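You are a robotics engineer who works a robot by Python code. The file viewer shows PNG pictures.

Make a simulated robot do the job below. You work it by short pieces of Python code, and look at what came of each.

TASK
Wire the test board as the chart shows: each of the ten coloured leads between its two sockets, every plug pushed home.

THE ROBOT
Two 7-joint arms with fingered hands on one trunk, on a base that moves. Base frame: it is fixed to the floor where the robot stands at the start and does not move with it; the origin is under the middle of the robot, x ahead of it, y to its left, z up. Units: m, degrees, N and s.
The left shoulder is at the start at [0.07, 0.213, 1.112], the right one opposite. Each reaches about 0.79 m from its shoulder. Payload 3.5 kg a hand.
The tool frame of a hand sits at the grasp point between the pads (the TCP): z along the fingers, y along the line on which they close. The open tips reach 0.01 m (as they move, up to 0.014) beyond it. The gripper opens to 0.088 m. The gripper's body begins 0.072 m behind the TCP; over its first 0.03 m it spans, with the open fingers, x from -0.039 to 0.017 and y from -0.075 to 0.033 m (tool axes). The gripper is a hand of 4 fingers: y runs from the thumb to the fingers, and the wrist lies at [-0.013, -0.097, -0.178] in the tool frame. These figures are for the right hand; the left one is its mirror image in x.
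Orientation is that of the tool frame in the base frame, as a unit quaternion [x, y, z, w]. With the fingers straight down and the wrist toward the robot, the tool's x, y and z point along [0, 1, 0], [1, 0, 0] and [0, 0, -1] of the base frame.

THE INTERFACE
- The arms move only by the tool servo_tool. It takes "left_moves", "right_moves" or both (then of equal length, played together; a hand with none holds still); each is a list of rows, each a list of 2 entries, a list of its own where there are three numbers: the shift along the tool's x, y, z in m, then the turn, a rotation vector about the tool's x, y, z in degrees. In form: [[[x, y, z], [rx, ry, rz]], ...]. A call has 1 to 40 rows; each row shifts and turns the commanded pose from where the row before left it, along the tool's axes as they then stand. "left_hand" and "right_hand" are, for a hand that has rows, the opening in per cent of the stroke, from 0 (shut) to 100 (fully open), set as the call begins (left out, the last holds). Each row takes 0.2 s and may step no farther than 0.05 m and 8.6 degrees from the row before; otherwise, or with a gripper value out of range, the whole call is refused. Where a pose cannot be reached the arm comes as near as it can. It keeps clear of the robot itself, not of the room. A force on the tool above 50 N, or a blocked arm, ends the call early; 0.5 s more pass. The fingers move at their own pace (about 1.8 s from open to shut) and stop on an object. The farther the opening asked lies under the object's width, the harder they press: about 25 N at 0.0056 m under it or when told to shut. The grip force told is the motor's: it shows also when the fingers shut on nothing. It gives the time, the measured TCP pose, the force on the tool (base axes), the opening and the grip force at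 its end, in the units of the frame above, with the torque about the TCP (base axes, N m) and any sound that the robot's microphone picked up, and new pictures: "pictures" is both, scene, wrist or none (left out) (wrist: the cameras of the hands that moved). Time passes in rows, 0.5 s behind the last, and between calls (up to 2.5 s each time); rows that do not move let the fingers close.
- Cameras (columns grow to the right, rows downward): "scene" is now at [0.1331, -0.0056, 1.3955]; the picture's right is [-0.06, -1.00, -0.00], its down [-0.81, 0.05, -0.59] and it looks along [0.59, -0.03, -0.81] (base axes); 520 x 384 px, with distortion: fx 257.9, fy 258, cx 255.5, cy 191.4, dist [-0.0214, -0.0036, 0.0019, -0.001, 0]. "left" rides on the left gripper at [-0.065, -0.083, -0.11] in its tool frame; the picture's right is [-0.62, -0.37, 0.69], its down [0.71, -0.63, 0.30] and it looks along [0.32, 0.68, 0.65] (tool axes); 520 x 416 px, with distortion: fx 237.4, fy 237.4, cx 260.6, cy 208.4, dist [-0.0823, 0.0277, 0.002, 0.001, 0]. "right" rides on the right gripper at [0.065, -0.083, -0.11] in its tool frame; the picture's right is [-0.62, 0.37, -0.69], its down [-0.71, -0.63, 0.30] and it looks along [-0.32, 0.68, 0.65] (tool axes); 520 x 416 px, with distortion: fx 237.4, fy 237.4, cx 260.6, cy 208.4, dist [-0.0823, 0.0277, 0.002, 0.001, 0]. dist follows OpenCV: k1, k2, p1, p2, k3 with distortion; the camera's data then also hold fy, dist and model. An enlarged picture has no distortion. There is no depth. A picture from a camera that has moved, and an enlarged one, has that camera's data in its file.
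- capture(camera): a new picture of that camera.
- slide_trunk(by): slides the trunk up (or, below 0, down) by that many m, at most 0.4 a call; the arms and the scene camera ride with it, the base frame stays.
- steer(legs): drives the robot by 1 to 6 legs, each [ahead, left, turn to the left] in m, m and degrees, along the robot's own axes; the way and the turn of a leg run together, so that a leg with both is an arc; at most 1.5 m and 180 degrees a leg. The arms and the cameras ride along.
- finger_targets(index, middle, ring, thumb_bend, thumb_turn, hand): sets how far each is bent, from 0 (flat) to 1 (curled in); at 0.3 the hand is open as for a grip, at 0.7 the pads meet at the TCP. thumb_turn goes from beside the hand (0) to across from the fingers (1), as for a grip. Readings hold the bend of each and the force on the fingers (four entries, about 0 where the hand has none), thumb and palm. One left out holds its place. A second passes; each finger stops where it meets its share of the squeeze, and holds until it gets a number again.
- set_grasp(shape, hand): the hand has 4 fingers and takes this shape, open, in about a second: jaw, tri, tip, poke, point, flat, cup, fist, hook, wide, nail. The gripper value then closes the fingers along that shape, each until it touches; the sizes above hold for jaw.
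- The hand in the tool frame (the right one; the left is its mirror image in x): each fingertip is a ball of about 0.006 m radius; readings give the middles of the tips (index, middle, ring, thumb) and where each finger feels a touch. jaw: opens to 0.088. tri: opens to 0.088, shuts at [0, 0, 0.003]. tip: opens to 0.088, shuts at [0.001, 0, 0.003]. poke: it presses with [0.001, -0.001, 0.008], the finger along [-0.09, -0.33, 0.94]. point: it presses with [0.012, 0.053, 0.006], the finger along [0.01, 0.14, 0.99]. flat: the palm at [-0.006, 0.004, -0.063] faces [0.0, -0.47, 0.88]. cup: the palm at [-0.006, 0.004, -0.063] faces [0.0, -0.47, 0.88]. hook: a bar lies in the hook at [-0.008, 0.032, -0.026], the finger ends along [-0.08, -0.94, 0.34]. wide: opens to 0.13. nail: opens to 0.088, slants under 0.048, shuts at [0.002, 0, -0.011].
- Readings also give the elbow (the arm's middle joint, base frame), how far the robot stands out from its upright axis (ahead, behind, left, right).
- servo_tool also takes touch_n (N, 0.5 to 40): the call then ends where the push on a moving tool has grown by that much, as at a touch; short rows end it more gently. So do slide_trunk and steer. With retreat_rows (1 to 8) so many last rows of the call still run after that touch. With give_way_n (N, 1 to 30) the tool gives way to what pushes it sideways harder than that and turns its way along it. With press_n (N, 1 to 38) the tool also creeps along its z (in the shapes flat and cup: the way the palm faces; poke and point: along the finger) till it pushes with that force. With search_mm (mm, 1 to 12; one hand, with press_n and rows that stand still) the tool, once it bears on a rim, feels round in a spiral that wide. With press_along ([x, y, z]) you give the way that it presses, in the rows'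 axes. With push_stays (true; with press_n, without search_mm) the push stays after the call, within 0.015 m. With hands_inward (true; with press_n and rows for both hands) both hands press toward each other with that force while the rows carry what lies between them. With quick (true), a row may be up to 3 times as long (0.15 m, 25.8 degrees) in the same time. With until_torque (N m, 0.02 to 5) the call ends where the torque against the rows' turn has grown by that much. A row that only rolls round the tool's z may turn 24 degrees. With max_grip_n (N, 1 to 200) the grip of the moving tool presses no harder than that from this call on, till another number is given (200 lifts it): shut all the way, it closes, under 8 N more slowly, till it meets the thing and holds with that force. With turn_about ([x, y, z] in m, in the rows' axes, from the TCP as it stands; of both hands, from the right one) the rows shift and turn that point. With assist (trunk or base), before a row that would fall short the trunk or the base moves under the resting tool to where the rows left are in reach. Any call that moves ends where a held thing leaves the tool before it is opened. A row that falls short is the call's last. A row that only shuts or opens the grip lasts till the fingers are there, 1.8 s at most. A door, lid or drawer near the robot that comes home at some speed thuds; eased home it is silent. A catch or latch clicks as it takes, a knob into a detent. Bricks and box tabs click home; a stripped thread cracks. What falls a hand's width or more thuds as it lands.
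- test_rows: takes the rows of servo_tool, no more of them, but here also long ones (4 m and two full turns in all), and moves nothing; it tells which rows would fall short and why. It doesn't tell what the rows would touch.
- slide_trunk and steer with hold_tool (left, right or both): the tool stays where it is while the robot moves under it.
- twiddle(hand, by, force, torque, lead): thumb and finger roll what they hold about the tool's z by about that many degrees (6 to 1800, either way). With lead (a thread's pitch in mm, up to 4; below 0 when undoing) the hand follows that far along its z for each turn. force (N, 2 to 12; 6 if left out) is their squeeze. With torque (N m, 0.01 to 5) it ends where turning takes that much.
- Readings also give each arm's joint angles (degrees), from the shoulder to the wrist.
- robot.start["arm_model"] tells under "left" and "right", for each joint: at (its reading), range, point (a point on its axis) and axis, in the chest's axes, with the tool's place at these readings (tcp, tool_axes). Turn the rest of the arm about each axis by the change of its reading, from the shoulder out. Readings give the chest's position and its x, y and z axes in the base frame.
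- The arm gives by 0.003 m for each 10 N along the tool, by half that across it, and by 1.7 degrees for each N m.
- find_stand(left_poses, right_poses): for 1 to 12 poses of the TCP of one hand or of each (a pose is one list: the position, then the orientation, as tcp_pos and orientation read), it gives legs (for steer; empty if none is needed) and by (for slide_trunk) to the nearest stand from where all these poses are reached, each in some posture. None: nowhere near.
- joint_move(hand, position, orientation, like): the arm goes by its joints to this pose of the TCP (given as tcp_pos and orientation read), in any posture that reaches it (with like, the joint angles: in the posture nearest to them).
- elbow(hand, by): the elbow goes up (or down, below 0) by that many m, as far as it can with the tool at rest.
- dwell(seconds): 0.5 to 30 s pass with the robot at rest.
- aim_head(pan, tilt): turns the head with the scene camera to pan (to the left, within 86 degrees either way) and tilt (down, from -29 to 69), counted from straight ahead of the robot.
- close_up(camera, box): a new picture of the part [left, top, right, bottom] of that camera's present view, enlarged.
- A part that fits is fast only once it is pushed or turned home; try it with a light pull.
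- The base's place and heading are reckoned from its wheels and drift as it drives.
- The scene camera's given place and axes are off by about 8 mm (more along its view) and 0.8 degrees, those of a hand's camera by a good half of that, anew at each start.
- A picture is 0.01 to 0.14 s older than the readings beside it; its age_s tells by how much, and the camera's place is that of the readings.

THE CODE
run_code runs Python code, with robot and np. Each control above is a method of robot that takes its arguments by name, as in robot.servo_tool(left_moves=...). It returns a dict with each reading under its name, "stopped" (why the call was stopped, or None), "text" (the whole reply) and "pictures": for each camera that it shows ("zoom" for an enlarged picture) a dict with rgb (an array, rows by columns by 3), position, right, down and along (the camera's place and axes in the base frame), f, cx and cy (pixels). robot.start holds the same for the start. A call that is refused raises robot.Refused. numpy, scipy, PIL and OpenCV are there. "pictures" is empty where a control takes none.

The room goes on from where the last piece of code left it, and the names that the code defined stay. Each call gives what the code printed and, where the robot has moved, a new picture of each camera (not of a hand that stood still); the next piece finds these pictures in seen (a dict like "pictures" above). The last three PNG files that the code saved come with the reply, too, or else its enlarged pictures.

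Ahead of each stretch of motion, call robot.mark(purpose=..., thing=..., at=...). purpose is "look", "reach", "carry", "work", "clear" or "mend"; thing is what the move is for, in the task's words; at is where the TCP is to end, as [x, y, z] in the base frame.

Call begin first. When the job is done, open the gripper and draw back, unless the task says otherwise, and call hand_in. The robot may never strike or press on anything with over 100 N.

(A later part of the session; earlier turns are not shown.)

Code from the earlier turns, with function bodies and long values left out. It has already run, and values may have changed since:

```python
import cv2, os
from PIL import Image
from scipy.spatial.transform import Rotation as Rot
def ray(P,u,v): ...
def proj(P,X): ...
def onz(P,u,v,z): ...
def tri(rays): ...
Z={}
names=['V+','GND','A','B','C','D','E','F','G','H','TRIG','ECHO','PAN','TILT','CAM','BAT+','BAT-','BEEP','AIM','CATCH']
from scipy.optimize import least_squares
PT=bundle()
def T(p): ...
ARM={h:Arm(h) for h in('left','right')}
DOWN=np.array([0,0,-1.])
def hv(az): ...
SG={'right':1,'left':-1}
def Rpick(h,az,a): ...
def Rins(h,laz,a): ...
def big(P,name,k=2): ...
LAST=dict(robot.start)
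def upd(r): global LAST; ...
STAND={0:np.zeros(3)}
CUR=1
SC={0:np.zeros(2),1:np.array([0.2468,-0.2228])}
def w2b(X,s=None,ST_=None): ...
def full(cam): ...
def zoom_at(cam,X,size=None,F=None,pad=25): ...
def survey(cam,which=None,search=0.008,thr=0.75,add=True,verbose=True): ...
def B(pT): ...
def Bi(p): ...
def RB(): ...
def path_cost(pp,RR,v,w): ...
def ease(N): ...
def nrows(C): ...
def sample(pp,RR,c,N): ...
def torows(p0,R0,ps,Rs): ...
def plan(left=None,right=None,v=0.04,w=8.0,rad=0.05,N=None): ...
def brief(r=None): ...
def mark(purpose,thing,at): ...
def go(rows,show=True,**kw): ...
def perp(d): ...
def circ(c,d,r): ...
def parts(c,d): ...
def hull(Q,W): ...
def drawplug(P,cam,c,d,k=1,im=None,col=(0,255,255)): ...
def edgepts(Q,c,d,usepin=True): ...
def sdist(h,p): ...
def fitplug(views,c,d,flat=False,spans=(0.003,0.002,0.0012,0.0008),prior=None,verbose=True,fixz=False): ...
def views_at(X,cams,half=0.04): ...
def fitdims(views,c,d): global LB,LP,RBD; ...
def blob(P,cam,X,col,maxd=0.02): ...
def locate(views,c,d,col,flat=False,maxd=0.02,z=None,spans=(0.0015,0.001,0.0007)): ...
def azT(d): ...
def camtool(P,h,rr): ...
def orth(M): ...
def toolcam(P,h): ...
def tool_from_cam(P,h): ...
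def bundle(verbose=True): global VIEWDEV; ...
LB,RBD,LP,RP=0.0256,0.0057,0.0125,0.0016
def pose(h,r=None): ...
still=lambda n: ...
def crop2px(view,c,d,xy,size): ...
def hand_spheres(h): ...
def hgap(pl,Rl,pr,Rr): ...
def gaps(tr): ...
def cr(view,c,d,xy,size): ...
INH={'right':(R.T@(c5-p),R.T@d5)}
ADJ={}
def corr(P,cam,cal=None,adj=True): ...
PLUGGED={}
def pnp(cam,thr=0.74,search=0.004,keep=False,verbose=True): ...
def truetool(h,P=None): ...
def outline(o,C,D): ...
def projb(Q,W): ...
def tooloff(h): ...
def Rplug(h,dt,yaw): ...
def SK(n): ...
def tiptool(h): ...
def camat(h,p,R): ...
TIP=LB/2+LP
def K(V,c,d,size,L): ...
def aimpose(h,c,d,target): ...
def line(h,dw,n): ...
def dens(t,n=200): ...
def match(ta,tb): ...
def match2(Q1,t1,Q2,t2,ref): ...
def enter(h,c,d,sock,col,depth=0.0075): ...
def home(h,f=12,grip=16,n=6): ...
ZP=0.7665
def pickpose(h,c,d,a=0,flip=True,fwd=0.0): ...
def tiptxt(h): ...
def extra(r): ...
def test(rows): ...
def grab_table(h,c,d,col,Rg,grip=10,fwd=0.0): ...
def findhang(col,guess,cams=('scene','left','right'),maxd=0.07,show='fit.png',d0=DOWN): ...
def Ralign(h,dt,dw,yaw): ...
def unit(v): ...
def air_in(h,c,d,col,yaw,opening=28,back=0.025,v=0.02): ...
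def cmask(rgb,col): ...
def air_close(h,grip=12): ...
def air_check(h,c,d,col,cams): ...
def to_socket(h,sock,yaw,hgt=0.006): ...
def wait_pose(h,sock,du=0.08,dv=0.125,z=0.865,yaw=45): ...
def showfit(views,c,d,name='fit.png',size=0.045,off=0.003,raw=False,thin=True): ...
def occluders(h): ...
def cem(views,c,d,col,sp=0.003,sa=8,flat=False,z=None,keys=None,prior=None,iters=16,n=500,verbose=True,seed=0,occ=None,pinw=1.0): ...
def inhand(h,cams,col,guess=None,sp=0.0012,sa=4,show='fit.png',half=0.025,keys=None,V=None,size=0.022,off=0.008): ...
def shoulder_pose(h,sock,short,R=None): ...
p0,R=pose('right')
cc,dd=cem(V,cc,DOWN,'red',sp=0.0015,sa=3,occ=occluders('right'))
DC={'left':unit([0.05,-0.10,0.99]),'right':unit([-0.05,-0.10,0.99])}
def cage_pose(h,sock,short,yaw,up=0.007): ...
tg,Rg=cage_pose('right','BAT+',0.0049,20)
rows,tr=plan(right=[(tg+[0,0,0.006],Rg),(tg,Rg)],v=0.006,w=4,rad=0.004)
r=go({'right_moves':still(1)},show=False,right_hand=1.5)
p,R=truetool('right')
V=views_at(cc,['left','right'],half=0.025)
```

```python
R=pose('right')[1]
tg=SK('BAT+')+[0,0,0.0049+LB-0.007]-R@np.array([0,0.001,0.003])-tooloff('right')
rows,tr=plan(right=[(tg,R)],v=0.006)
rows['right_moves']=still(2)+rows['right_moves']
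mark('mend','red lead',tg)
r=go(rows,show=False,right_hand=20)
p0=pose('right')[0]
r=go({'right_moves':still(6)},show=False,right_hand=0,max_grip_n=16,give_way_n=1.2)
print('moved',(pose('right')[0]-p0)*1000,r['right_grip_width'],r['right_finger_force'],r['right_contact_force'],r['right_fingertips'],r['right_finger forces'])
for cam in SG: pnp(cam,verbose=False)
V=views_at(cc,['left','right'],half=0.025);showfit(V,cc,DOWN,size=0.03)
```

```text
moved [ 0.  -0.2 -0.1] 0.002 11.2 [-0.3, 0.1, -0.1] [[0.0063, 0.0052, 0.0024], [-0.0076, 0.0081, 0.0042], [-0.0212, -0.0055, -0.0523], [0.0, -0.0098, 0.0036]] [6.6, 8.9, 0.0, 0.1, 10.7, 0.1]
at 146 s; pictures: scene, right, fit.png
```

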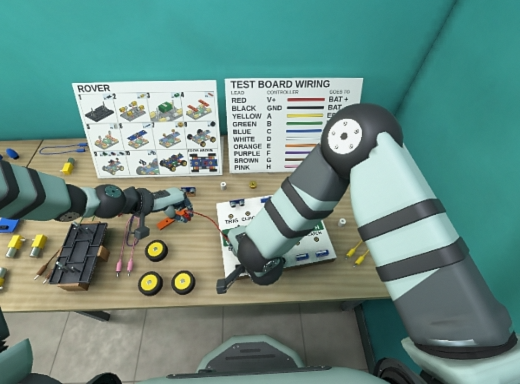

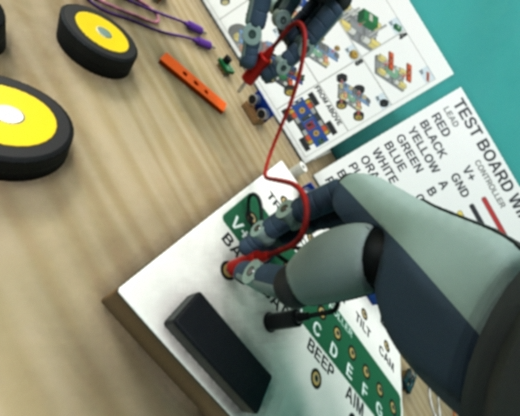

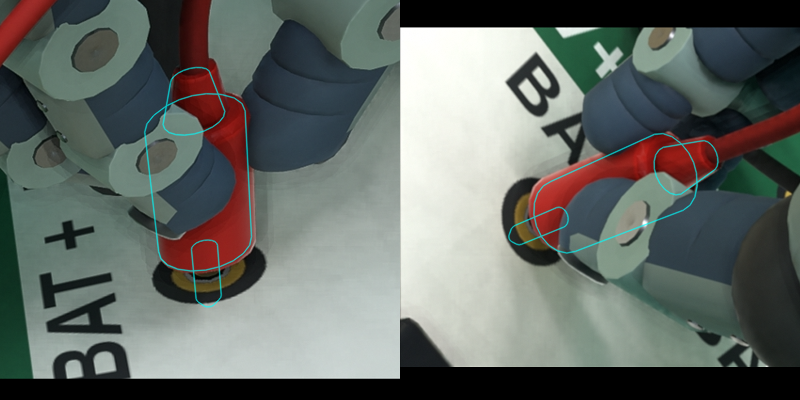

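```python
p0,R=pose('right')
mark('work','red lead',p0+[0,0,-0.005])
r=go({'right_moves':still(7)},press_n=13,press_along=[float(x) for x in R.T@DOWN],max_grip_n=16,give_way_n=1.2)
print('moved',(pose('right')[0]-p0)*1000,r['right_fingertips'],r['right_finger forces'],np.degrees(Rot.from_matrix(pose('right')[1]@R.T).as_rotvec()))
for cam in SG: pnp(cam,verbose=False)
cc=SK('BAT+')+[0,0,LB/2];V=views_at(cc,['left','right'],half=0.025);showfit(V,cc,DOWN,size=0.03)
```

```text
>> heard: snap
left T [ 0.6496 -0.1294  0.864 ] F [0.3, 0.9, 0.5] w 0.003 gf 5.0 q [120.1, 30.4, 4.3, 107.8, -29.8, -5.1, -60.8] elb [0.48 0.08 1.27]
right T [ 0.5699 -0.2532  0.8172] F [0.3, -1.2, 11.4] w 0.0015 gf 15.9 q [109.0, -10.9, 42.1, 120.7, 43.6, 49.0, 14.9] elb [ 0.53 -0.42  1.24]
moved [-0.1 -0.5 -6.8] [[0.0074, 0.004, 0.0034], [-0.0046, 0.0073, 0.0041], [-0.0215, -0.0041, -0.055], [-0.0001, -0.0092, 0.0021]] [9.5, 15.3, 0.0, 0.1, 18.4, 0.1] [ 0.3555 -0.31   -0.0061]
at 147 s; pictures: scene, right, fit.png
```

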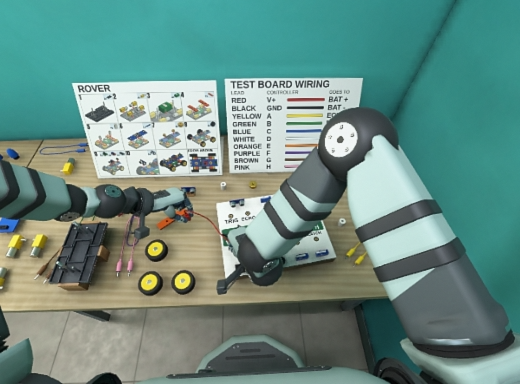

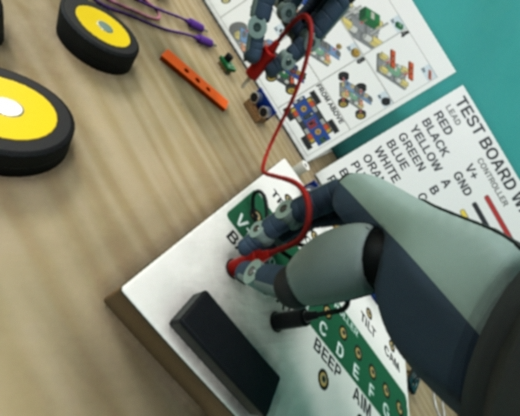

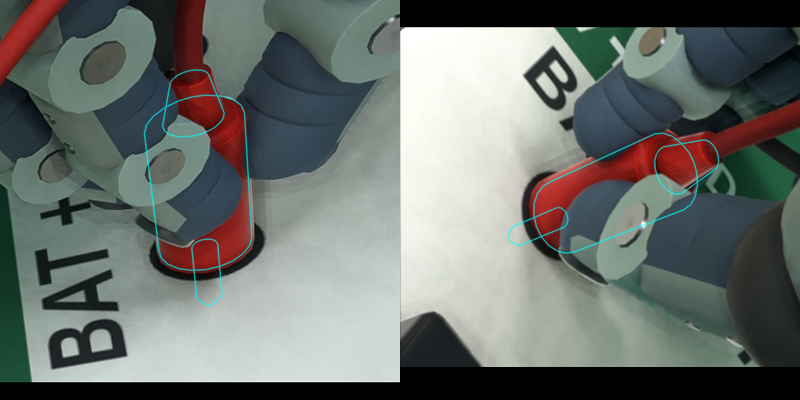

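```python
PLUGGED['BAT+']='red'
def ease_off(h,r):
    f=max(0,r[h+'_contact_force'][2])
    r=go({h+'_moves':line(h,[0,0,f/1.9*1e-3+0.0006],2)},show=False);print('eased F',r[h+'_contact_force'])
def out_path(h):
    p,R=pose(h);x=R[:,0]*SG[h];x[2]=0;x=unit(x)
    return [(p+[0,0,0.022]-x*0.006,R),(p+[0,0,0.055]-x*0.04,R)]
mark('clear','red lead',pose('right')[0]+[0,0,0.05])
ease_off('right',r)
_,_,V=inhand('left',['left','right'],'red',show=None)
del INH['right']
wb,Rw=wait_pose('right','V+',du=0.075,dv=0.135,z=0.87)
pre,Ri=to_socket('left','V+',-35,hgt=0.008)
rows,tr=plan(right=out_path('right')+[(wb,Rw)],left=[(pose('left')[0]+RB()@np.array([-0.005,-0.03,0.0]),None),(pre+RB()@np.array([0.01,0.02,0.03]),Ri),(pre+[0,0,0.012],Ri),(pre,Ri)],v=0.02,rad=0.02)
print(np.round(gaps(tr),3));print(proj(camat('right',wb,Rw),SK('V+')))
for k in rows: rows[k]=still(2)+rows[k]
assert test(rows) and gaps(tr).min()>0.02
mark('carry','red lead',pre)
r=go(rows,right_hand=24)
c,d,V=inhand('left',['scene','left','right'],'red',size=0.028)
print('tip - socket (bench mm)',RB().T@(c+d*TIP-SK('V+'))*1000)
```

```text
eased F [0.2, 1.4, -0.1]
cem [8.9, 28.5] T [ 0.6515 -0.1277  0.8595] dirT [ 0.009 -0.092 -0.996]
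left in hand c [ 0.0023 -0.0009  0.0043] d [ 0.2243 -0.0832  0.971 ] tip [ 0.008  -0.003   0.0289] depth from rear mm 11.4
[0.102 0.097 0.092 0.09  0.086 0.08  0.074 0.07  0.069 0.073 0.082 0.094 0.102 0.105]
[102.7961 147.0169]
TEST: every row is in reach
left T [ 0.6226 -0.2334  0.8342] F [0.3, 0.0, -0.3] w 0.003 gf 5.1 q [115.4, 13.7, 16.3, 117.1, -17.6, 24.1, -44.6] elb [ 0.52 -0.01  1.26]
right T [ 0.6981 -0.3669  0.8698] F [-0.1, -0.2, 0.2] w 0.0234 gf 0.1 q [115.4, 24.3, 28.3, 98.4, -0.8, -7.3, -53.5] elb [ 0.51 -0.6   1.26]
cem [9.7, 8.5, 22.1] T [ 0.6239 -0.2317  0.8286] dirT [ 0.074  0.027 -0.997]
left in hand c [ 0.0031 -0.0008  0.0038] d [ 0.2857 -0.0386  0.9575] tip [ 0.0103 -0.0017  0.0281] depth from rear mm 11.4
tip - socket (bench mm) [2.2735 0.645  6.8599]
at 153 s; pictures: scene, right, left, fit.png
```

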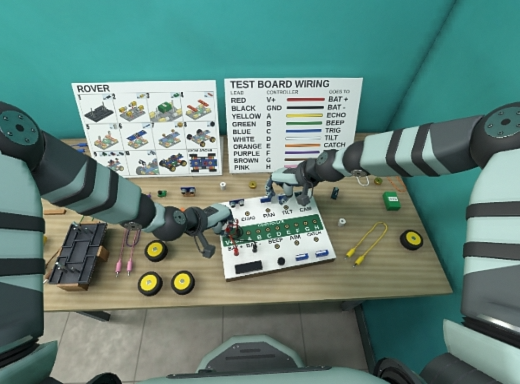

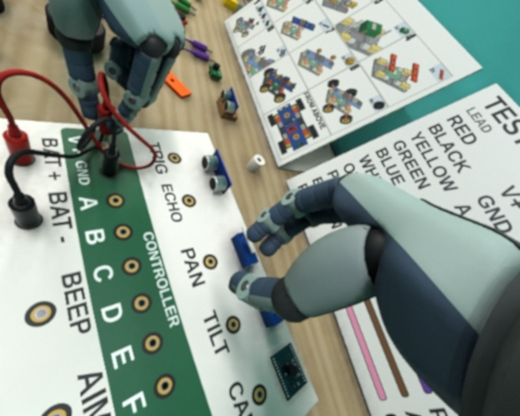

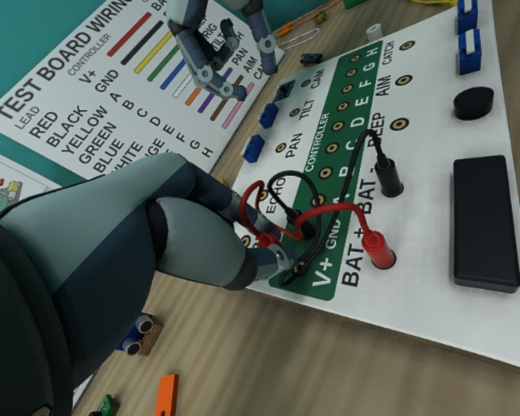

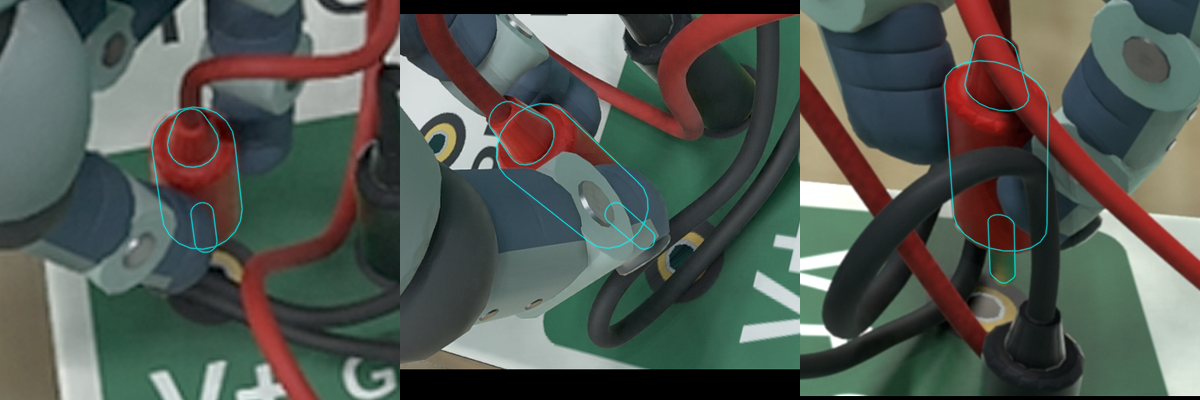

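```python
def raw3(V,X,size,name='a.png',marks=(),px=500,gam=0.75):
    out=[];MM=[]
    for cam,P in V:
        Q=corr(P,cam);u,v=proj(Q,X);r=size*Q['f']/((X-Q['position'])@Q['along']);k=px/(2*r)
        Mx=np.array([[k,0,px/2-k*u],[0,k,px/2-k*v]]);im=cv2.warpAffine(np.ascontiguousarray(P['rgb']),Mx,(px,px),flags=cv2.INTER_CUBIC);im=(255*(im/255.)**gam).astype(np.uint8)
        for m in marks: cv2.drawMarker(im,tuple(int(round(a)) for a in proj(Q,m)*k+Mx[:,2]),(0,255,255),cv2.MARKER_CROSS,9,1)
        out.append(im);MM.append((Q,k,Mx[:,2]))
    Image.fromarray(np.hstack(out)).save(name)
    global RAW;RAW=(MM,px)
def rray(x,y):
    MM,px=RAW;i=int(x//px);Q,k,o=MM[i];return ray(Q,(x-i*px-o[0])/k,(y-o[1])/k)
def rkey(x,y,s):
    MM,px=RAW;i=int(x//px);Q,k,o=MM[i];return (i,s,np.array([(x-i*px-o[0])/k,(y-o[1])/k]))
def rmatch(t1,t2,ref):
    ti=dens(t1,120)
    for q in t2:
        rs=[tri([rray(*p),rray(*q)]) for p in ti];j=int(np.argmin([r[1][0] for r in rs]));print(np.round(RB().T@(rs[j][0]-ref)*1000,0),round(rs[j][1][0]*1000,1),end=' | ')
    print()
V=views_at(SK('V+')+[0,0,0.01],['scene','left','right'],half=0.025)
raw3(V,SK('V+')+[0,0,0.008],0.022,marks=[SK('V+'),c+d*TIP])
```

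```text
at 153 s; pictures: a.png
```

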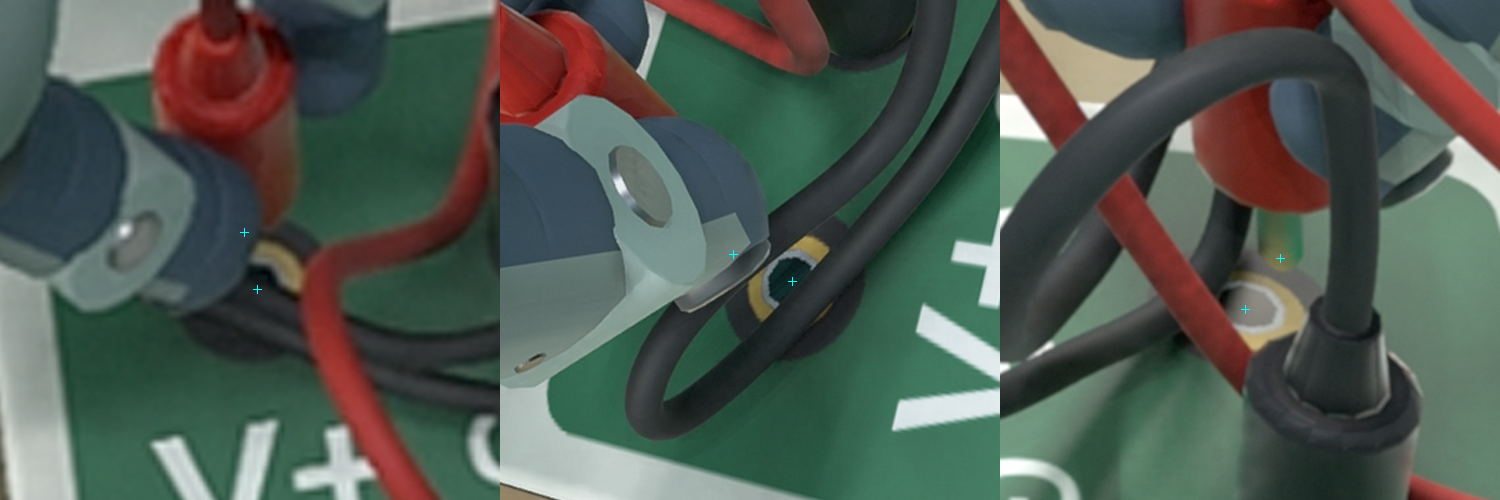

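```python
rmatch([(995,50),(940,135),(870,225),(820,290),(770,350),(720,400),(665,425),(645,400),(655,350),(685,310)],[(1000,395),(1080,350),(1150,320),(1200,285),(1228,230),(1235,195)],SK('V+'))
rmatch([(995,50),(940,135),(870,225),(820,290),(770,350),(720,400),(665,425)],[(420,388),(350,365),(290,335),(220,305)],SK('V+'))
rmatch([(935,0),(915,90),(870,160),(810,200),(770,225),(720,270),(685,310)],[(440,348),(370,335),(300,305),(240,275)],SK('V+'))
rmatch([(935,0),(915,90),(870,160),(810,200),(770,225),(720,270),(685,310)],[(1060,310),(1110,240),(1150,160)],SK('V+'))
```

```text
[-17. -22.  12.] 0.1 | [-12. -13.   7.] 0.1 | [-7. -6.  3.] 0.0 | [-3.  1.  1.] 0.0 | [-1.  8.  2.] 0.0 | [-1. 11.  3.] 0.0 | 
[-15. -15.  11.] 0.0 | [-11.  -9.   8.] 0.0 | [-6. -3.  3.] 0.0 | [-0.  3. -2.] 0.0 | 
[-14. -17.  16.] 0.0 | [-10. -11.  12.] 0.0 | [-9. -5. 15.] 0.0 | [-7.  0. 18.] 0.0 | 
[-13. -15.  15.] 0.0 | [-10.  -7.  15.] 0.0 | [-7. -1. 18.] 0.0 |
at 153 s; pictures: none, as the robot has not moved
```

```python
c,d,V=inhand('left',['scene','left','right'],'red',V=V,keys=[rkey(1281,271,TIP)],show=None)
print('tip - socket (bench mm)',RB().T@(c+d*TIP-SK('V+'))*1000)
pg,Rg=aimpose('left',c,d,SK('V+'))
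def rel(p,*mm): return p+RB()@np.array(mm)*1e-3
rows,tr=plan(left=[(rel(pg,4.5,3,4),Rg),(rel(pg,4.5,3,0.9),Rg),(rel(pg,-14,8,0.9),Rg),(rel(pg,-10,6,3),Rg),(rel(pg,0,0,4),Rg)],v=0.005,rad=0.0015)
print(len(rows['left_moves']))
mark('mend','black lead',pg)
r=go(rows,show=False)
c,d,V=inhand('left',['scene','left','right'],'red',show=None)
print('tip - socket (bench mm)',RB().T@(c+d*TIP-SK('V+'))*1000)
raw3(V,SK('V+')+[0,0,0.008],0.022,marks=[SK('V+'),c+d*TIP])
```

```text
cem [9.9, 7.6, 22.0] T [ 0.6239 -0.2319  0.8287] dirT [ 0.077 -0.002 -0.997]
left in hand c [ 0.0029 -0.0006  0.0038] d [ 0.2653 -0.0195  0.964 ] tip [ 0.0096 -0.0011  0.0282] depth from rear mm 11.5
tip - socket (bench mm) [ 2.3655 -0.2994  6.922 ]
12
cem [9.7, 9.9, 17.3] T [ 0.6232 -0.2304  0.8274] dirT [ 0.024  0.038 -0.999]
left in hand c [ 0.0034 -0.0003  0.0031] d [ 0.3065 -0.0196  0.9517] tip [ 0.0112 -0.0008  0.0272] depth from rear mm 11.6
tip - socket (bench mm) [0.3357 2.2162 5.5386]
at 156 s; pictures: scene, left, a.png
```

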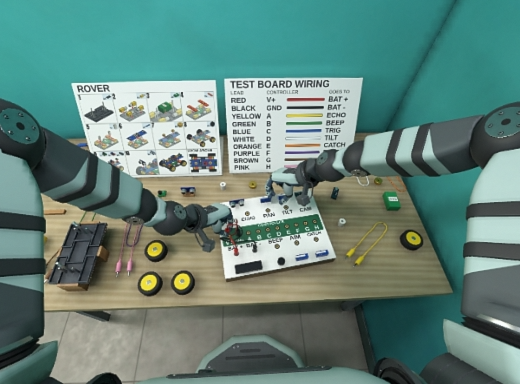

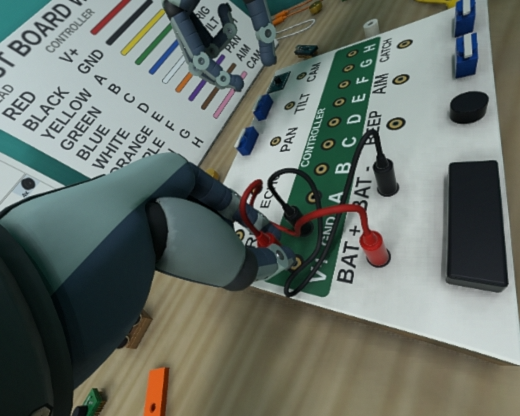

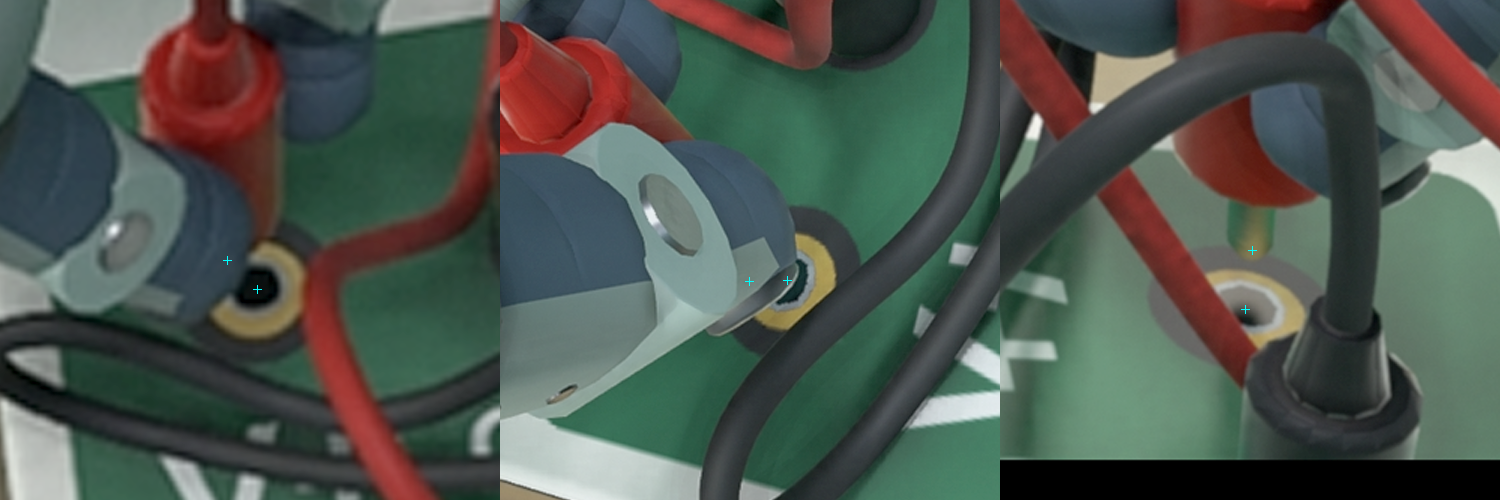

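```python
c,d,V=inhand('left',['scene','left','right'],'red',V=V,keys=[rkey(1252,260,TIP)],show='fit2.png',size=0.028)
print('tip - socket (bench mm)',RB().T@(c+d*TIP-SK('V+'))*1000)
sunk,pg=enter('left',c,d,'V+','red')
for cam in SG: pnp(cam,verbose=False)
cc=SK('V+')+[0,0,LB/2+0.006];V=views_at(cc,['scene','left','right'],half=0.025);showfit(V,cc,DOWN,size=0.03);print(tiptxt('left'))
```

```text
cem [9.3, 9.4, 16.5] T [ 0.6232 -0.2306  0.8274] dirT [ 0.024  0.019 -1.   ]
left in hand c [ 0.0033 -0.0002  0.003 ] d [ 0.2911 -0.0094  0.9567] tip [ 0.0106 -0.0005  0.0273] depth from rear mm 11.7
tip - socket (bench mm) [0.3264 1.5727 5.6035]
STOPPED: stopped in row 8 (left hand): the force on the tool changed by as much as was asked; the commanded pose now lies on the row's line, as far along as the tool got
rows 8 tip depth mm 9.2 F [-2.2, -3.2, -0.5]
[[-4.3, 0.4, 0.4], [-1.1, -5.1, 0.1]]
at 158 s; pictures: scene, left, fit2.png, fit.png
```

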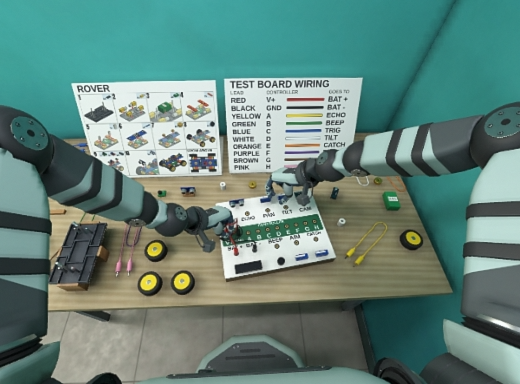

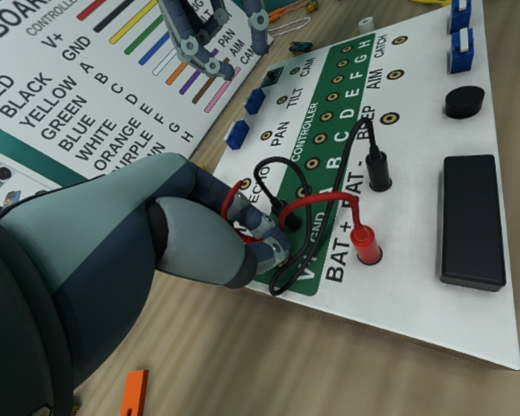

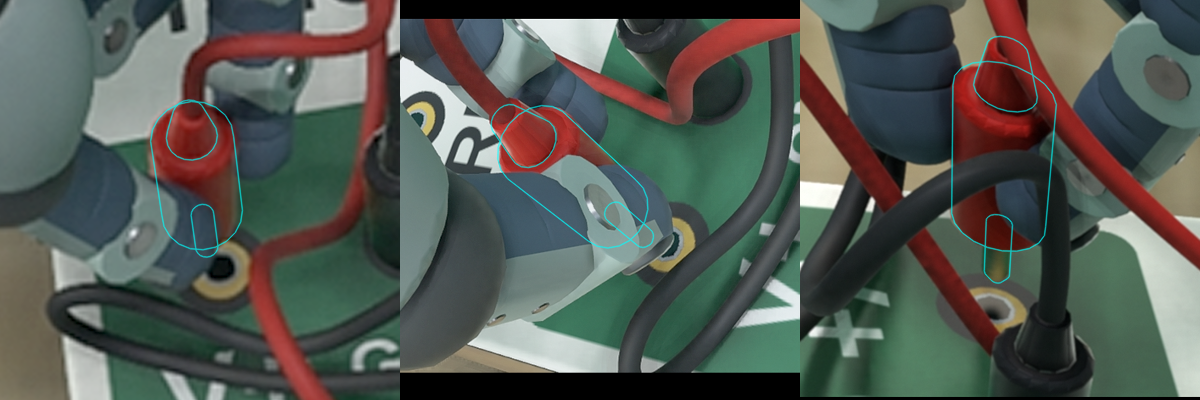

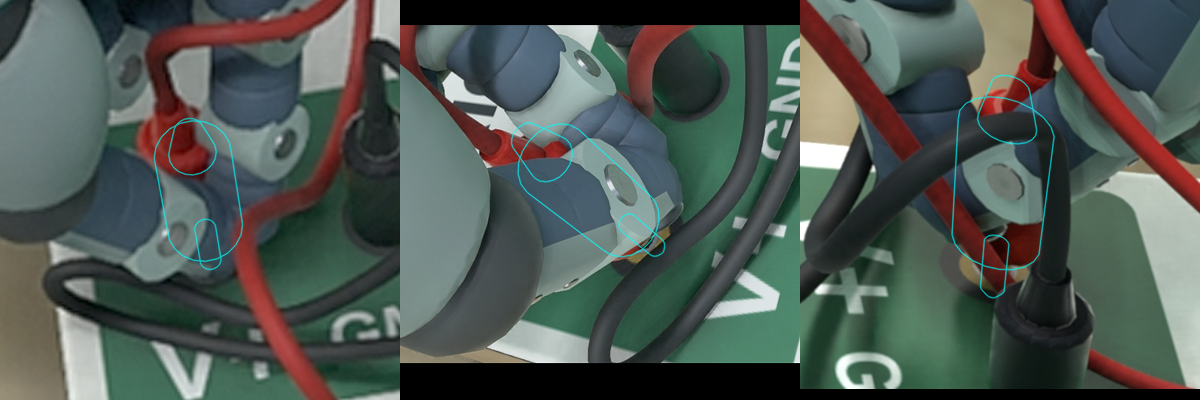

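```python
p0,R=pose('left')
mark('mend','red lead',p0+[0,0,0.028])
x=unit([*R[:2,0],0])
r=go({'left_moves':still(3)+line('left',[0,0,0.014],2)+line('left',x*0.005+[0,0,0.013],2)},left_hand=22)
for cam in SG: pnp(cam,verbose=False)
V=views_at(cc,['scene','left','right'],half=0.025);cc,dd=cem(V,cc,DOWN,'red',sp=0.0015,sa=4,occ=occluders('left'));showfit(V,cc,dd,size=0.03)
print('centre - socket',RB().T@(cc-SK('V+'))*1000)
```

```text
left T [ 0.6246 -0.2301  0.8475] F [0.8, 0.7, 0.3] w 0.0191 gf 0.0 q [118.5, 14.4, 16.1, 115.2, -15.7, 14.8, -38.8] elb [ 0.52 -0.    1.28]
right T [ 0.6963 -0.3673  0.8707] F [0.0, -0.1, 0.6] w 0.0234 gf 0.1 q [115.5, 24.3, 28.3, 98.4, -0.8, -7.3, -53.5] elb [ 0.51 -0.6   1.26]
cem [12.4, 18.6, 22.6] T [ 0.6236 -0.2307  0.8158] dirT [-0.023 -0.019 -1.   ]
centre - socket [ 0.1502  1.0016 19.2489]
at 161 s; pictures: scene, left, fit.png
```

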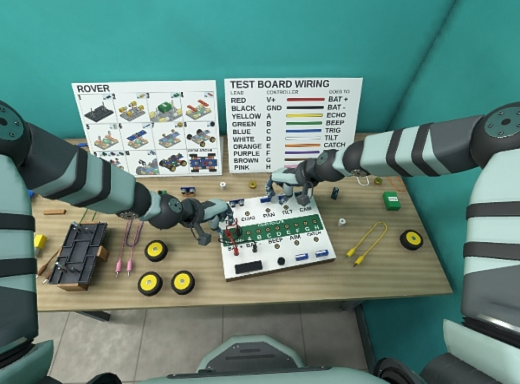

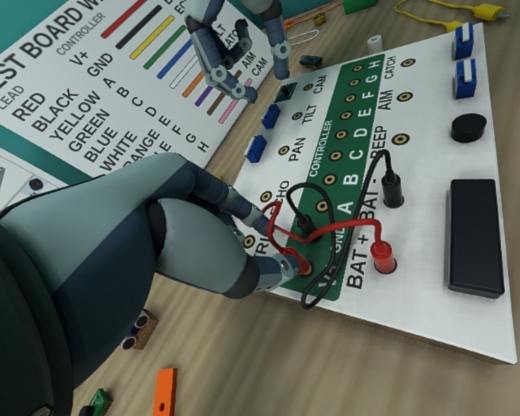

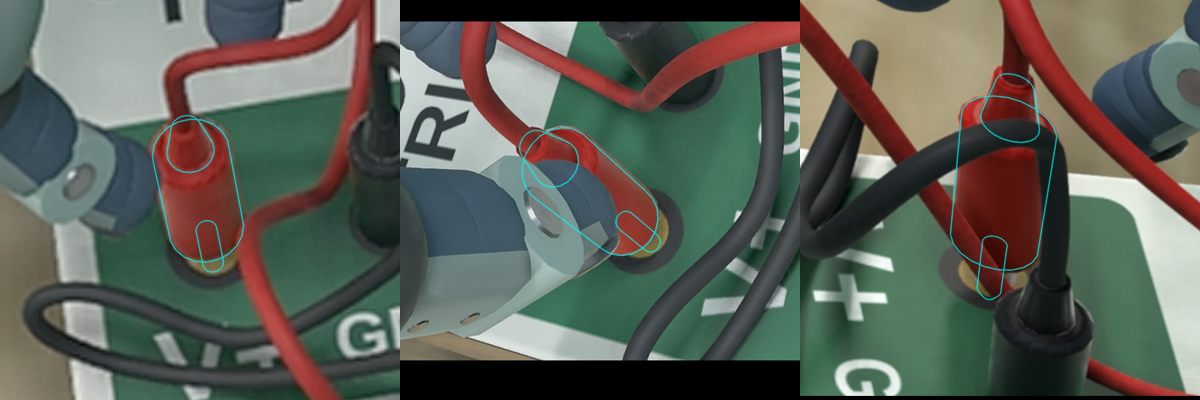

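```python
def regrip_pose(h,sock,short,yaw,depth=0.007):
    R=Rplug(h,DC[h],yaw);return SK(sock)+[0,0,short+LB-depth]-R@np.array([0,0.0012,0.003])-tooloff(h),R
tg,Rg=regrip_pose('left','V+',0.0064,-10)
rows,tr=plan(left=[(tg+RB()@np.array([0,0.006,0.022]),Rg)],v=0.01,w=7)
mark('mend','red lead',tg)
go(rows,show=False)
r=upd(robot.set_grasp(shape='tri',hand='left'))
rows,tr=plan(left=[(tg+[0,0,0.016],Rg),(tg,Rg)],v=0.005,rad=0.004)
rows['left_moves']=still(3)+rows['left_moves']
r=go(rows,show=False,left_hand=22);print(r['left_contact_force'],r['left_fingertips'])
for cam in SG: pnp(cam,verbose=False)
p,R=truetool('left');print('plug axis in tool',R.T@(SK('V+')+[0,0,0.0064+LB-0.007]-p)*1000)
V=views_at(cc,['scene','left','right'],half=0.025);showfit(V,cc,dd,size=0.03)
```

```text
[-0.1, 0.2, 0.5] [[-0.0067, 0.0168, 0.003], [0.0068, 0.0153, 0.0039], [0.0211, -0.0063, -0.0462], [0.0002, -0.0155, 0.002]]
plug axis in tool [-0.5575  0.9322  3.7471]
at 168 s; pictures: scene, left, fit.png
```

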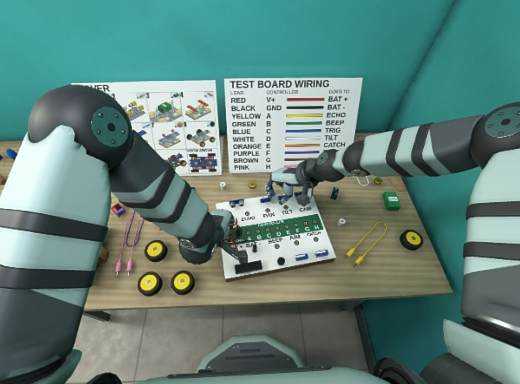

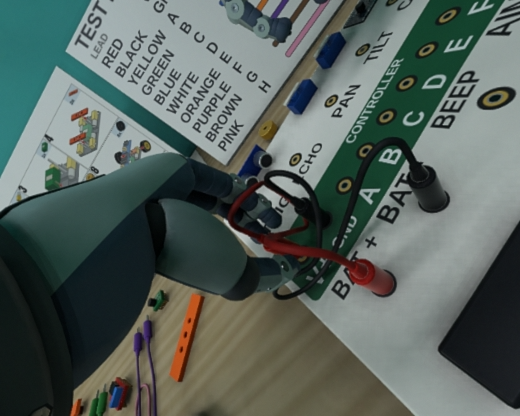

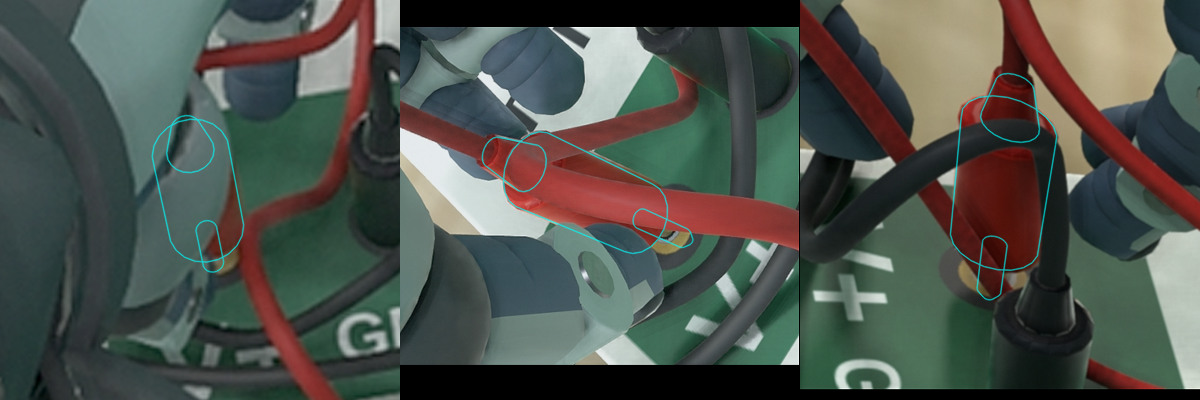

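```python
def home(h,f=13,grip=16,n=7):
    p0,R=pose(h)
    r=go({h+'_moves':still(n)},show=False,press_n=f,press_along=[float(x) for x in R.T@DOWN],max_grip_n=grip,give_way_n=1.2)
    print('pressed mm',np.round((pose(h)[0]-p0)*1000,1),'F',r[h+'_contact_force'],np.round(np.array(r[h+'_fingertips'])[[0,1,3]]*1000,1).tolist(),r[h+'_finger forces'])
    return 'snap' in r['text']
mark('work','red lead',tg+[0,0,-0.007])
r=go({'left_moves':still(5)},show=False,left_hand=0,max_grip_n=16,give_way_n=1.2)
print(r['left_contact_force'],r['left_fingertips'],r['left_finger forces'])
ok=home('left');print(ok)
for cam in SG: pnp(cam,verbose=False)
cc=SK('V+')+[0,0,LB/2];V=views_at(cc,['left','right'],half=0.025);showfit(V,cc,DOWN,size=0.03)
```

```text
[-1.0, -1.2, 0.2] [[-0.0077, 0.0073, 0.0036], [0.0077, 0.0064, 0.0032], [0.021, -0.0061, -0.053], [0.0001, -0.0087, 0.0014]] [6.0, 7.1, 0.1, 0.1, 10.5, 0.0]
>> heard: snap
pressed mm [ 1.4  0.4 -7.3] F [-1.7, 1.3, 8.4] [[-8.4, 5.6, 3.9], [5.0, 8.1, 3.5], [0.0, -7.8, 1.7]] [10.1, 14.3, 0.0, 0.1, 18.0, 0.0]
True
at 172 s; pictures: scene, left, fit.png
```

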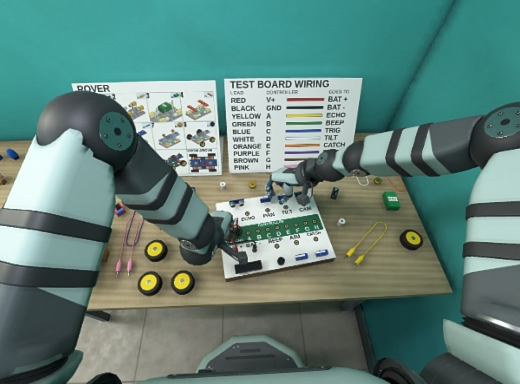

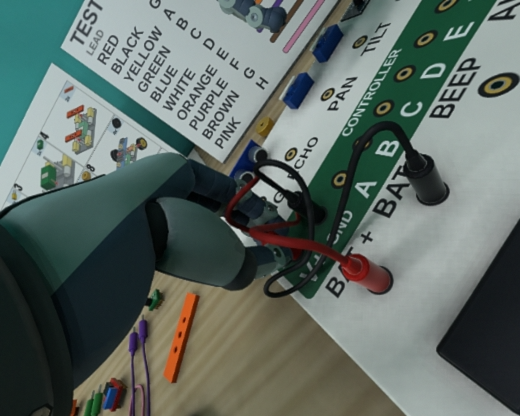

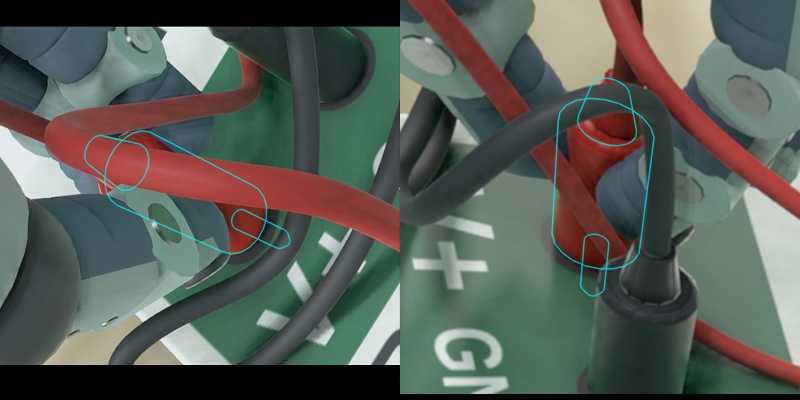

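```python
PLUGGED['V+']='red';del INH['left']
V=views_at(B([0.56,-0.585,ZP]),['scene'])
YE=[cem(V,B(g),RB()@hv(130),'yellow',sp=0.004,sa=4,flat=True,z=ZP) for g in ([0.573,-0.574,ZP],[0.551,-0.592,ZP])]
showfit(V,*YE[1],'fit2.png')
c,d=YE[1];tg,Rg=pickpose('right',c,d)
mark('clear','red lead',pose('left')[0]+[0,0,0.06])
ease_off('left',LAST)
Rlb=RB()@Rins('left',90-30,76)
pr=pose('right')[0]
rows,tr=plan(left=out_path('left')+[(B([0.67,-0.20,0.915]),Rlb)],right=[(pr+RB()@np.array([-0.02,-0.05,0.015]),None),(tg+[0,0,0.095],Rg),(tg+[0,0,0.014],Rg)],v=0.03,rad=0.04)
for k in rows: rows[k]=still(2)+rows[k]
print(len(rows['left_moves']),gaps(tr).min());assert test(rows)
mark('reach','yellow lead',tg)
r=go(rows,left_hand=24,right_hand=23)
V=views_at(c,['scene','right'],half=0.025);c,d=cem(V,c,d,'yellow',sp=0.002,sa=3,flat=True,occ=occluders('right'));showfit(V,c,d)
p,R=pose('right');print('plug in tool',R.T@(c-p),R.T@d)
Z['a']=zoom_at('scene',SK('A')+[0,0,0.02],size=100);big(Z['a'],'a.png')
```

```text
cem [19.9] T [ 0.5729 -0.5732  0.7665] dirT [-0.639  0.769  0.   ]
cem [25.3] T [ 0.5497 -0.5921  0.7665] dirT [-0.648  0.762  0.   ]
eased F [1.5, 0.5, 0.4]
17 0.11788668475618687
TEST: every row is in reach
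left T [ 0.6696 -0.2006  0.9159] F [-0.2, 0.0, -0.2] w 0.0221 gf 0.0 q [130.5, 18.2, 17.5, 113.3, -6.8, 4.4, -31.9] elb [0.48 0.02 1.32]
right T [ 0.5511 -0.5925  0.7838] F [0.2, 0.8, 0.6] w 0.0205 gf 0.1 q [127.3, 65.1, -4.0, 118.6, -6.9, 4.5, -100.8] elb [ 0.37 -0.77  1.21]
cem [19.3, 24.6] T [ 0.5501 -0.5926  0.7648] dirT [-0.666  0.746  0.   ]
plug in tool [ 0.0005 -0.0008  0.019 ] [ 0.9997 -0.0234  0.0014]
at 178 s; pictures: scene, right, left, fit2.png, fit.png, a.png
```

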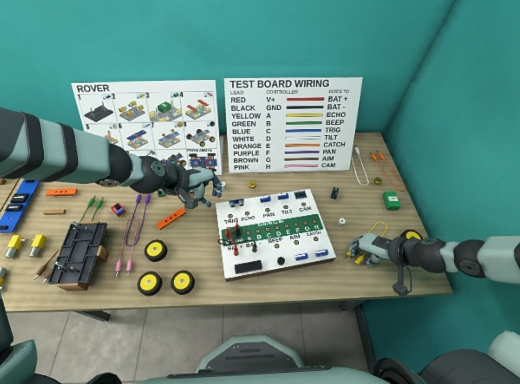

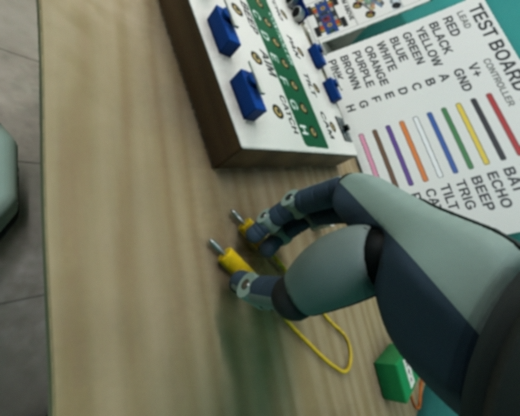

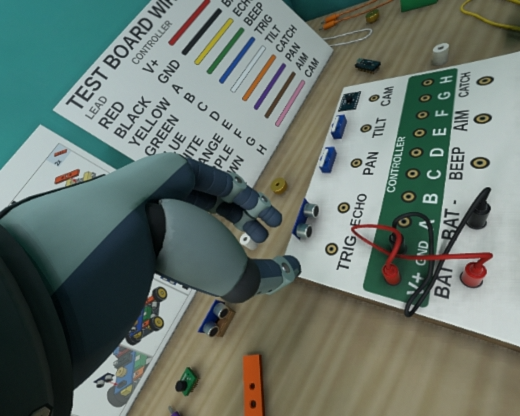

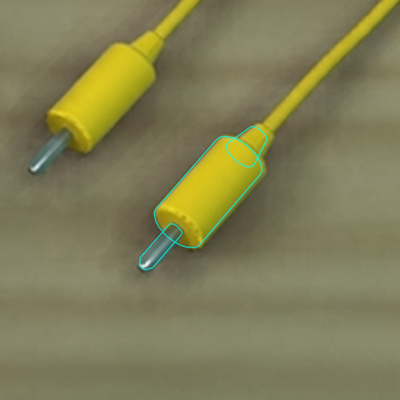

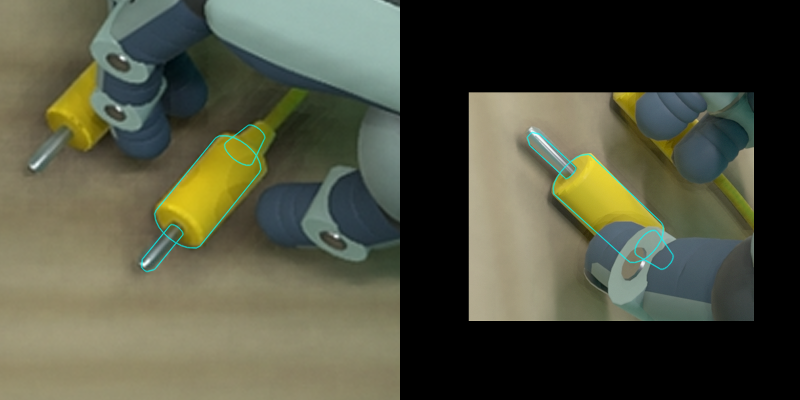

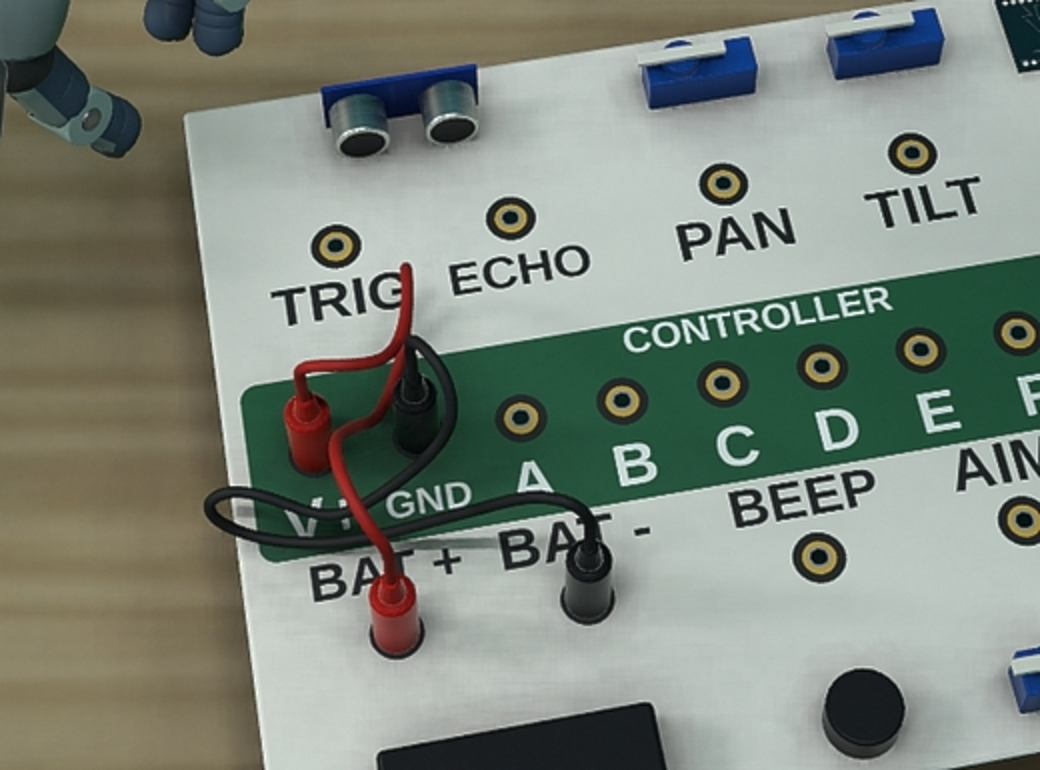

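```python
print(LAST['stands out'],Bi(LAST['robot x, y, heading'][:2]+[0]),LAST['robot x, y, heading'])
Q4=corr(Z['s4'],'scene');R4=corr(Z['r4'],'right')
o1,d1=ray(Q4,240,140);o2,d2=ray(R4,380,251)
t=np.linalg.solve(np.array([d1[:2],-d2[:2]]).T,(o2-o1)[:2]);print('corner',T(o1+t[0]*d1))
Q5=corr(Z['s5'],'scene');print(T(onz(Q5,382,44,0.7605)),T(onz(Q5,285,215,0)),T(onz(Q5,360,345,0)))
print('chart',T(tri([ray(Q4,137,68),ray(R4,334,130)])[0]),T(tri([ray(Q4,139,372),ray(R4,156,322)])[0]))
def chest():
    return np.array(LAST['chest position']),orth(np.array(LAST['chest axes']).T)
def simarm(h,ps,Rs,q=None):
    o,C=chest();q=np.array(LAST[h+'_joint angles'] if q is None else q);out=[]
    for p,R in zip(ps,Rs):
        q,e=ARM[h].ik(C.T@(p-o),C.T@R,q);P=ARM[h].fk(q)[2];out.append((q,Bi(C@P[3]+o),e))
    return out
p,R=pose('right');top=B([0.62,-0.37,1.17]);Rtop=RB()@Rpick('right',-4,0)
rows,tr=plan(right=[(p+[0,0,0.03],R),(B([0.535,-0.53,1.0]),R),(B([0.54,-0.52,1.15]),RB()@Rpick('right',-35,0)),(top,Rtop)],v=0.03,rad=0.06)
for q,e,err in simarm('right',*tr['right'])[::3]: print(np.round(q),np.round(e,3),round(err,4))
```

```text
[0.544, 0.265, 0.361, 0.557] [ 0.1794 -0.2846  0.    ] [0.2468, -0.2228, 16.0]
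corner [ 1.0708 -0.8482  0.9117]
[ 0.4533 -0.8205  0.7605] [ 0.2922 -0.8299  0.    ] [-0.11   -0.8209  0.    ]
chart [ 1.0225 -0.6476  1.0262] [ 0.8731 -0.6483  0.7664]
[ 128.   65.   -4.  119.   -6.    4. -100.] [ 0.365 -0.764  1.217] 0.0
[151.  60. -16. 128.  -1.   3. -93.] [ 0.343 -0.755  1.272] 0.0
[167.  45. -21. 138.  -2.  -0. -80.] [ 0.322 -0.712  1.353] 0.0
[167.   6. -37. 140. -41. -14. -66.] [ 0.339 -0.544  1.442] 0.0
[167. -10. -50. 130. -68. -31. -54.] [ 0.335 -0.467  1.446] 0.0
[165. -11. -39. 114. -79. -36. -41.] [ 0.345 -0.456  1.441] 0.0
[159.  -9. -23.  96. -81. -37. -33.] [ 0.38  -0.46   1.427] 0.0
at 178 s; pictures: none, as the robot has not moved
```

```python
def tiptxt(h):
    f=np.array(LAST[h+'_fingertips']);return np.round(f[[0,1,3] if LAST[h+'_shape']=='tri' else [0,3]]*1000,1).tolist()
grab_table('right',c,d,'yellow',Rg)
mark('carry','yellow lead',B([0.62,-0.37,1.17]))
r=upd(robot.slide_trunk(by=0.08));extra(r)
r=upd(robot.steer(legs=[[0,0.05,0]]));extra(r);brief();print(r['stands out'],r['robot x, y, heading'],tiptxt('right'))
def newstand(search=0.008):
    global CUR
    old=CUR;CUR=max(STAND)+1;SC[CUR]=SC[old].copy();STAND[CUR]=STAND[old].copy();ADJ.clear()
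    for it,sr in enumerate((search,0.003)):
        out=survey('scene',which=[n for n in names if n not in PLUGGED],search=sr,thr=0.72,add=False,verbose=False)
        ns=list(out);E=np.array([out[n]-w2b(PT[n]) for n in ns])[:,:2];med=np.median(E,0);ok=np.linalg.norm(E-med,axis=1)<0.003;ns=[n for n,o in zip(ns,ok) if o]
        f=lambda x: np.concatenate([(w2b(PT[n],CUR,{CUR:x})-out[n])[:2] for n in ns])
        s=least_squares(f,STAND[CUR],x_scale=0.001);STAND[CUR]=s.x
        print('stand',CUR,len(ns),'sockets, shift mm',np.round(med*1000,1),'->',np.round(s.x*[1000,1000,57.3],2),'rms',round(float(np.std(s.fun))*1000,2))
newstand()
```

```text
down F [-1.3, -0.7, 6.4] [0.2, 6.3, 0.1, 0.0, 0.0, 0.0] [ 0.551  -0.5913  0.7731]
shut w 0.0092 F [0.4, -0.8, 4.5] [2.6, 6.2, 0.1, 0.0, 5.6, 0.0] [[6.5, 8.8, 2.2], [-7.8, 7.4, 2.1], [0.4, -10.8, 2.1]]
STOPPED: the held thing left the tool; the commanded pose is now the measured one
>> stopped: the held thing left the tool; the commanded pose is now the measured one
left T [ 0.6687 -0.1485  0.946 ] F [0.3, 0.8, -0.2] w 0.0221 gf 0.0 q [130.9, 18.4, 18.0, 113.7, -6.0, 4.4, -31.7] elb [0.48 0.07 1.36]
right T [ 0.5492 -0.5419  0.8004] F [0.3, 0.6, 0.0] w 0.0 gf 9.8 q [122.9, 65.6, -1.4, 117.3, -8.4, 5.1, -102.0] elb [ 0.37 -0.72  1.23]
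[0.543, 0.265, 0.363, 0.556] [0.2328, -0.1745, 16.2] [[6.8, 1.5, 3.9], [-8.0, 1.2, 2.1], [0.0, -2.4, 1.7]]
stand 2 16 sockets, shift mm [ 0.2 -0.7] -> [-2.67  2.05  0.26] rms 0.04
stand 2 16 sockets, shift mm [-0.1  0. ] -> [-2.73  2.04  0.26] rms 0.03
at 183 s; pictures: scene, right, left, 1093_zoom.png, 1095_zoom.png, 1096_zoom.png
```

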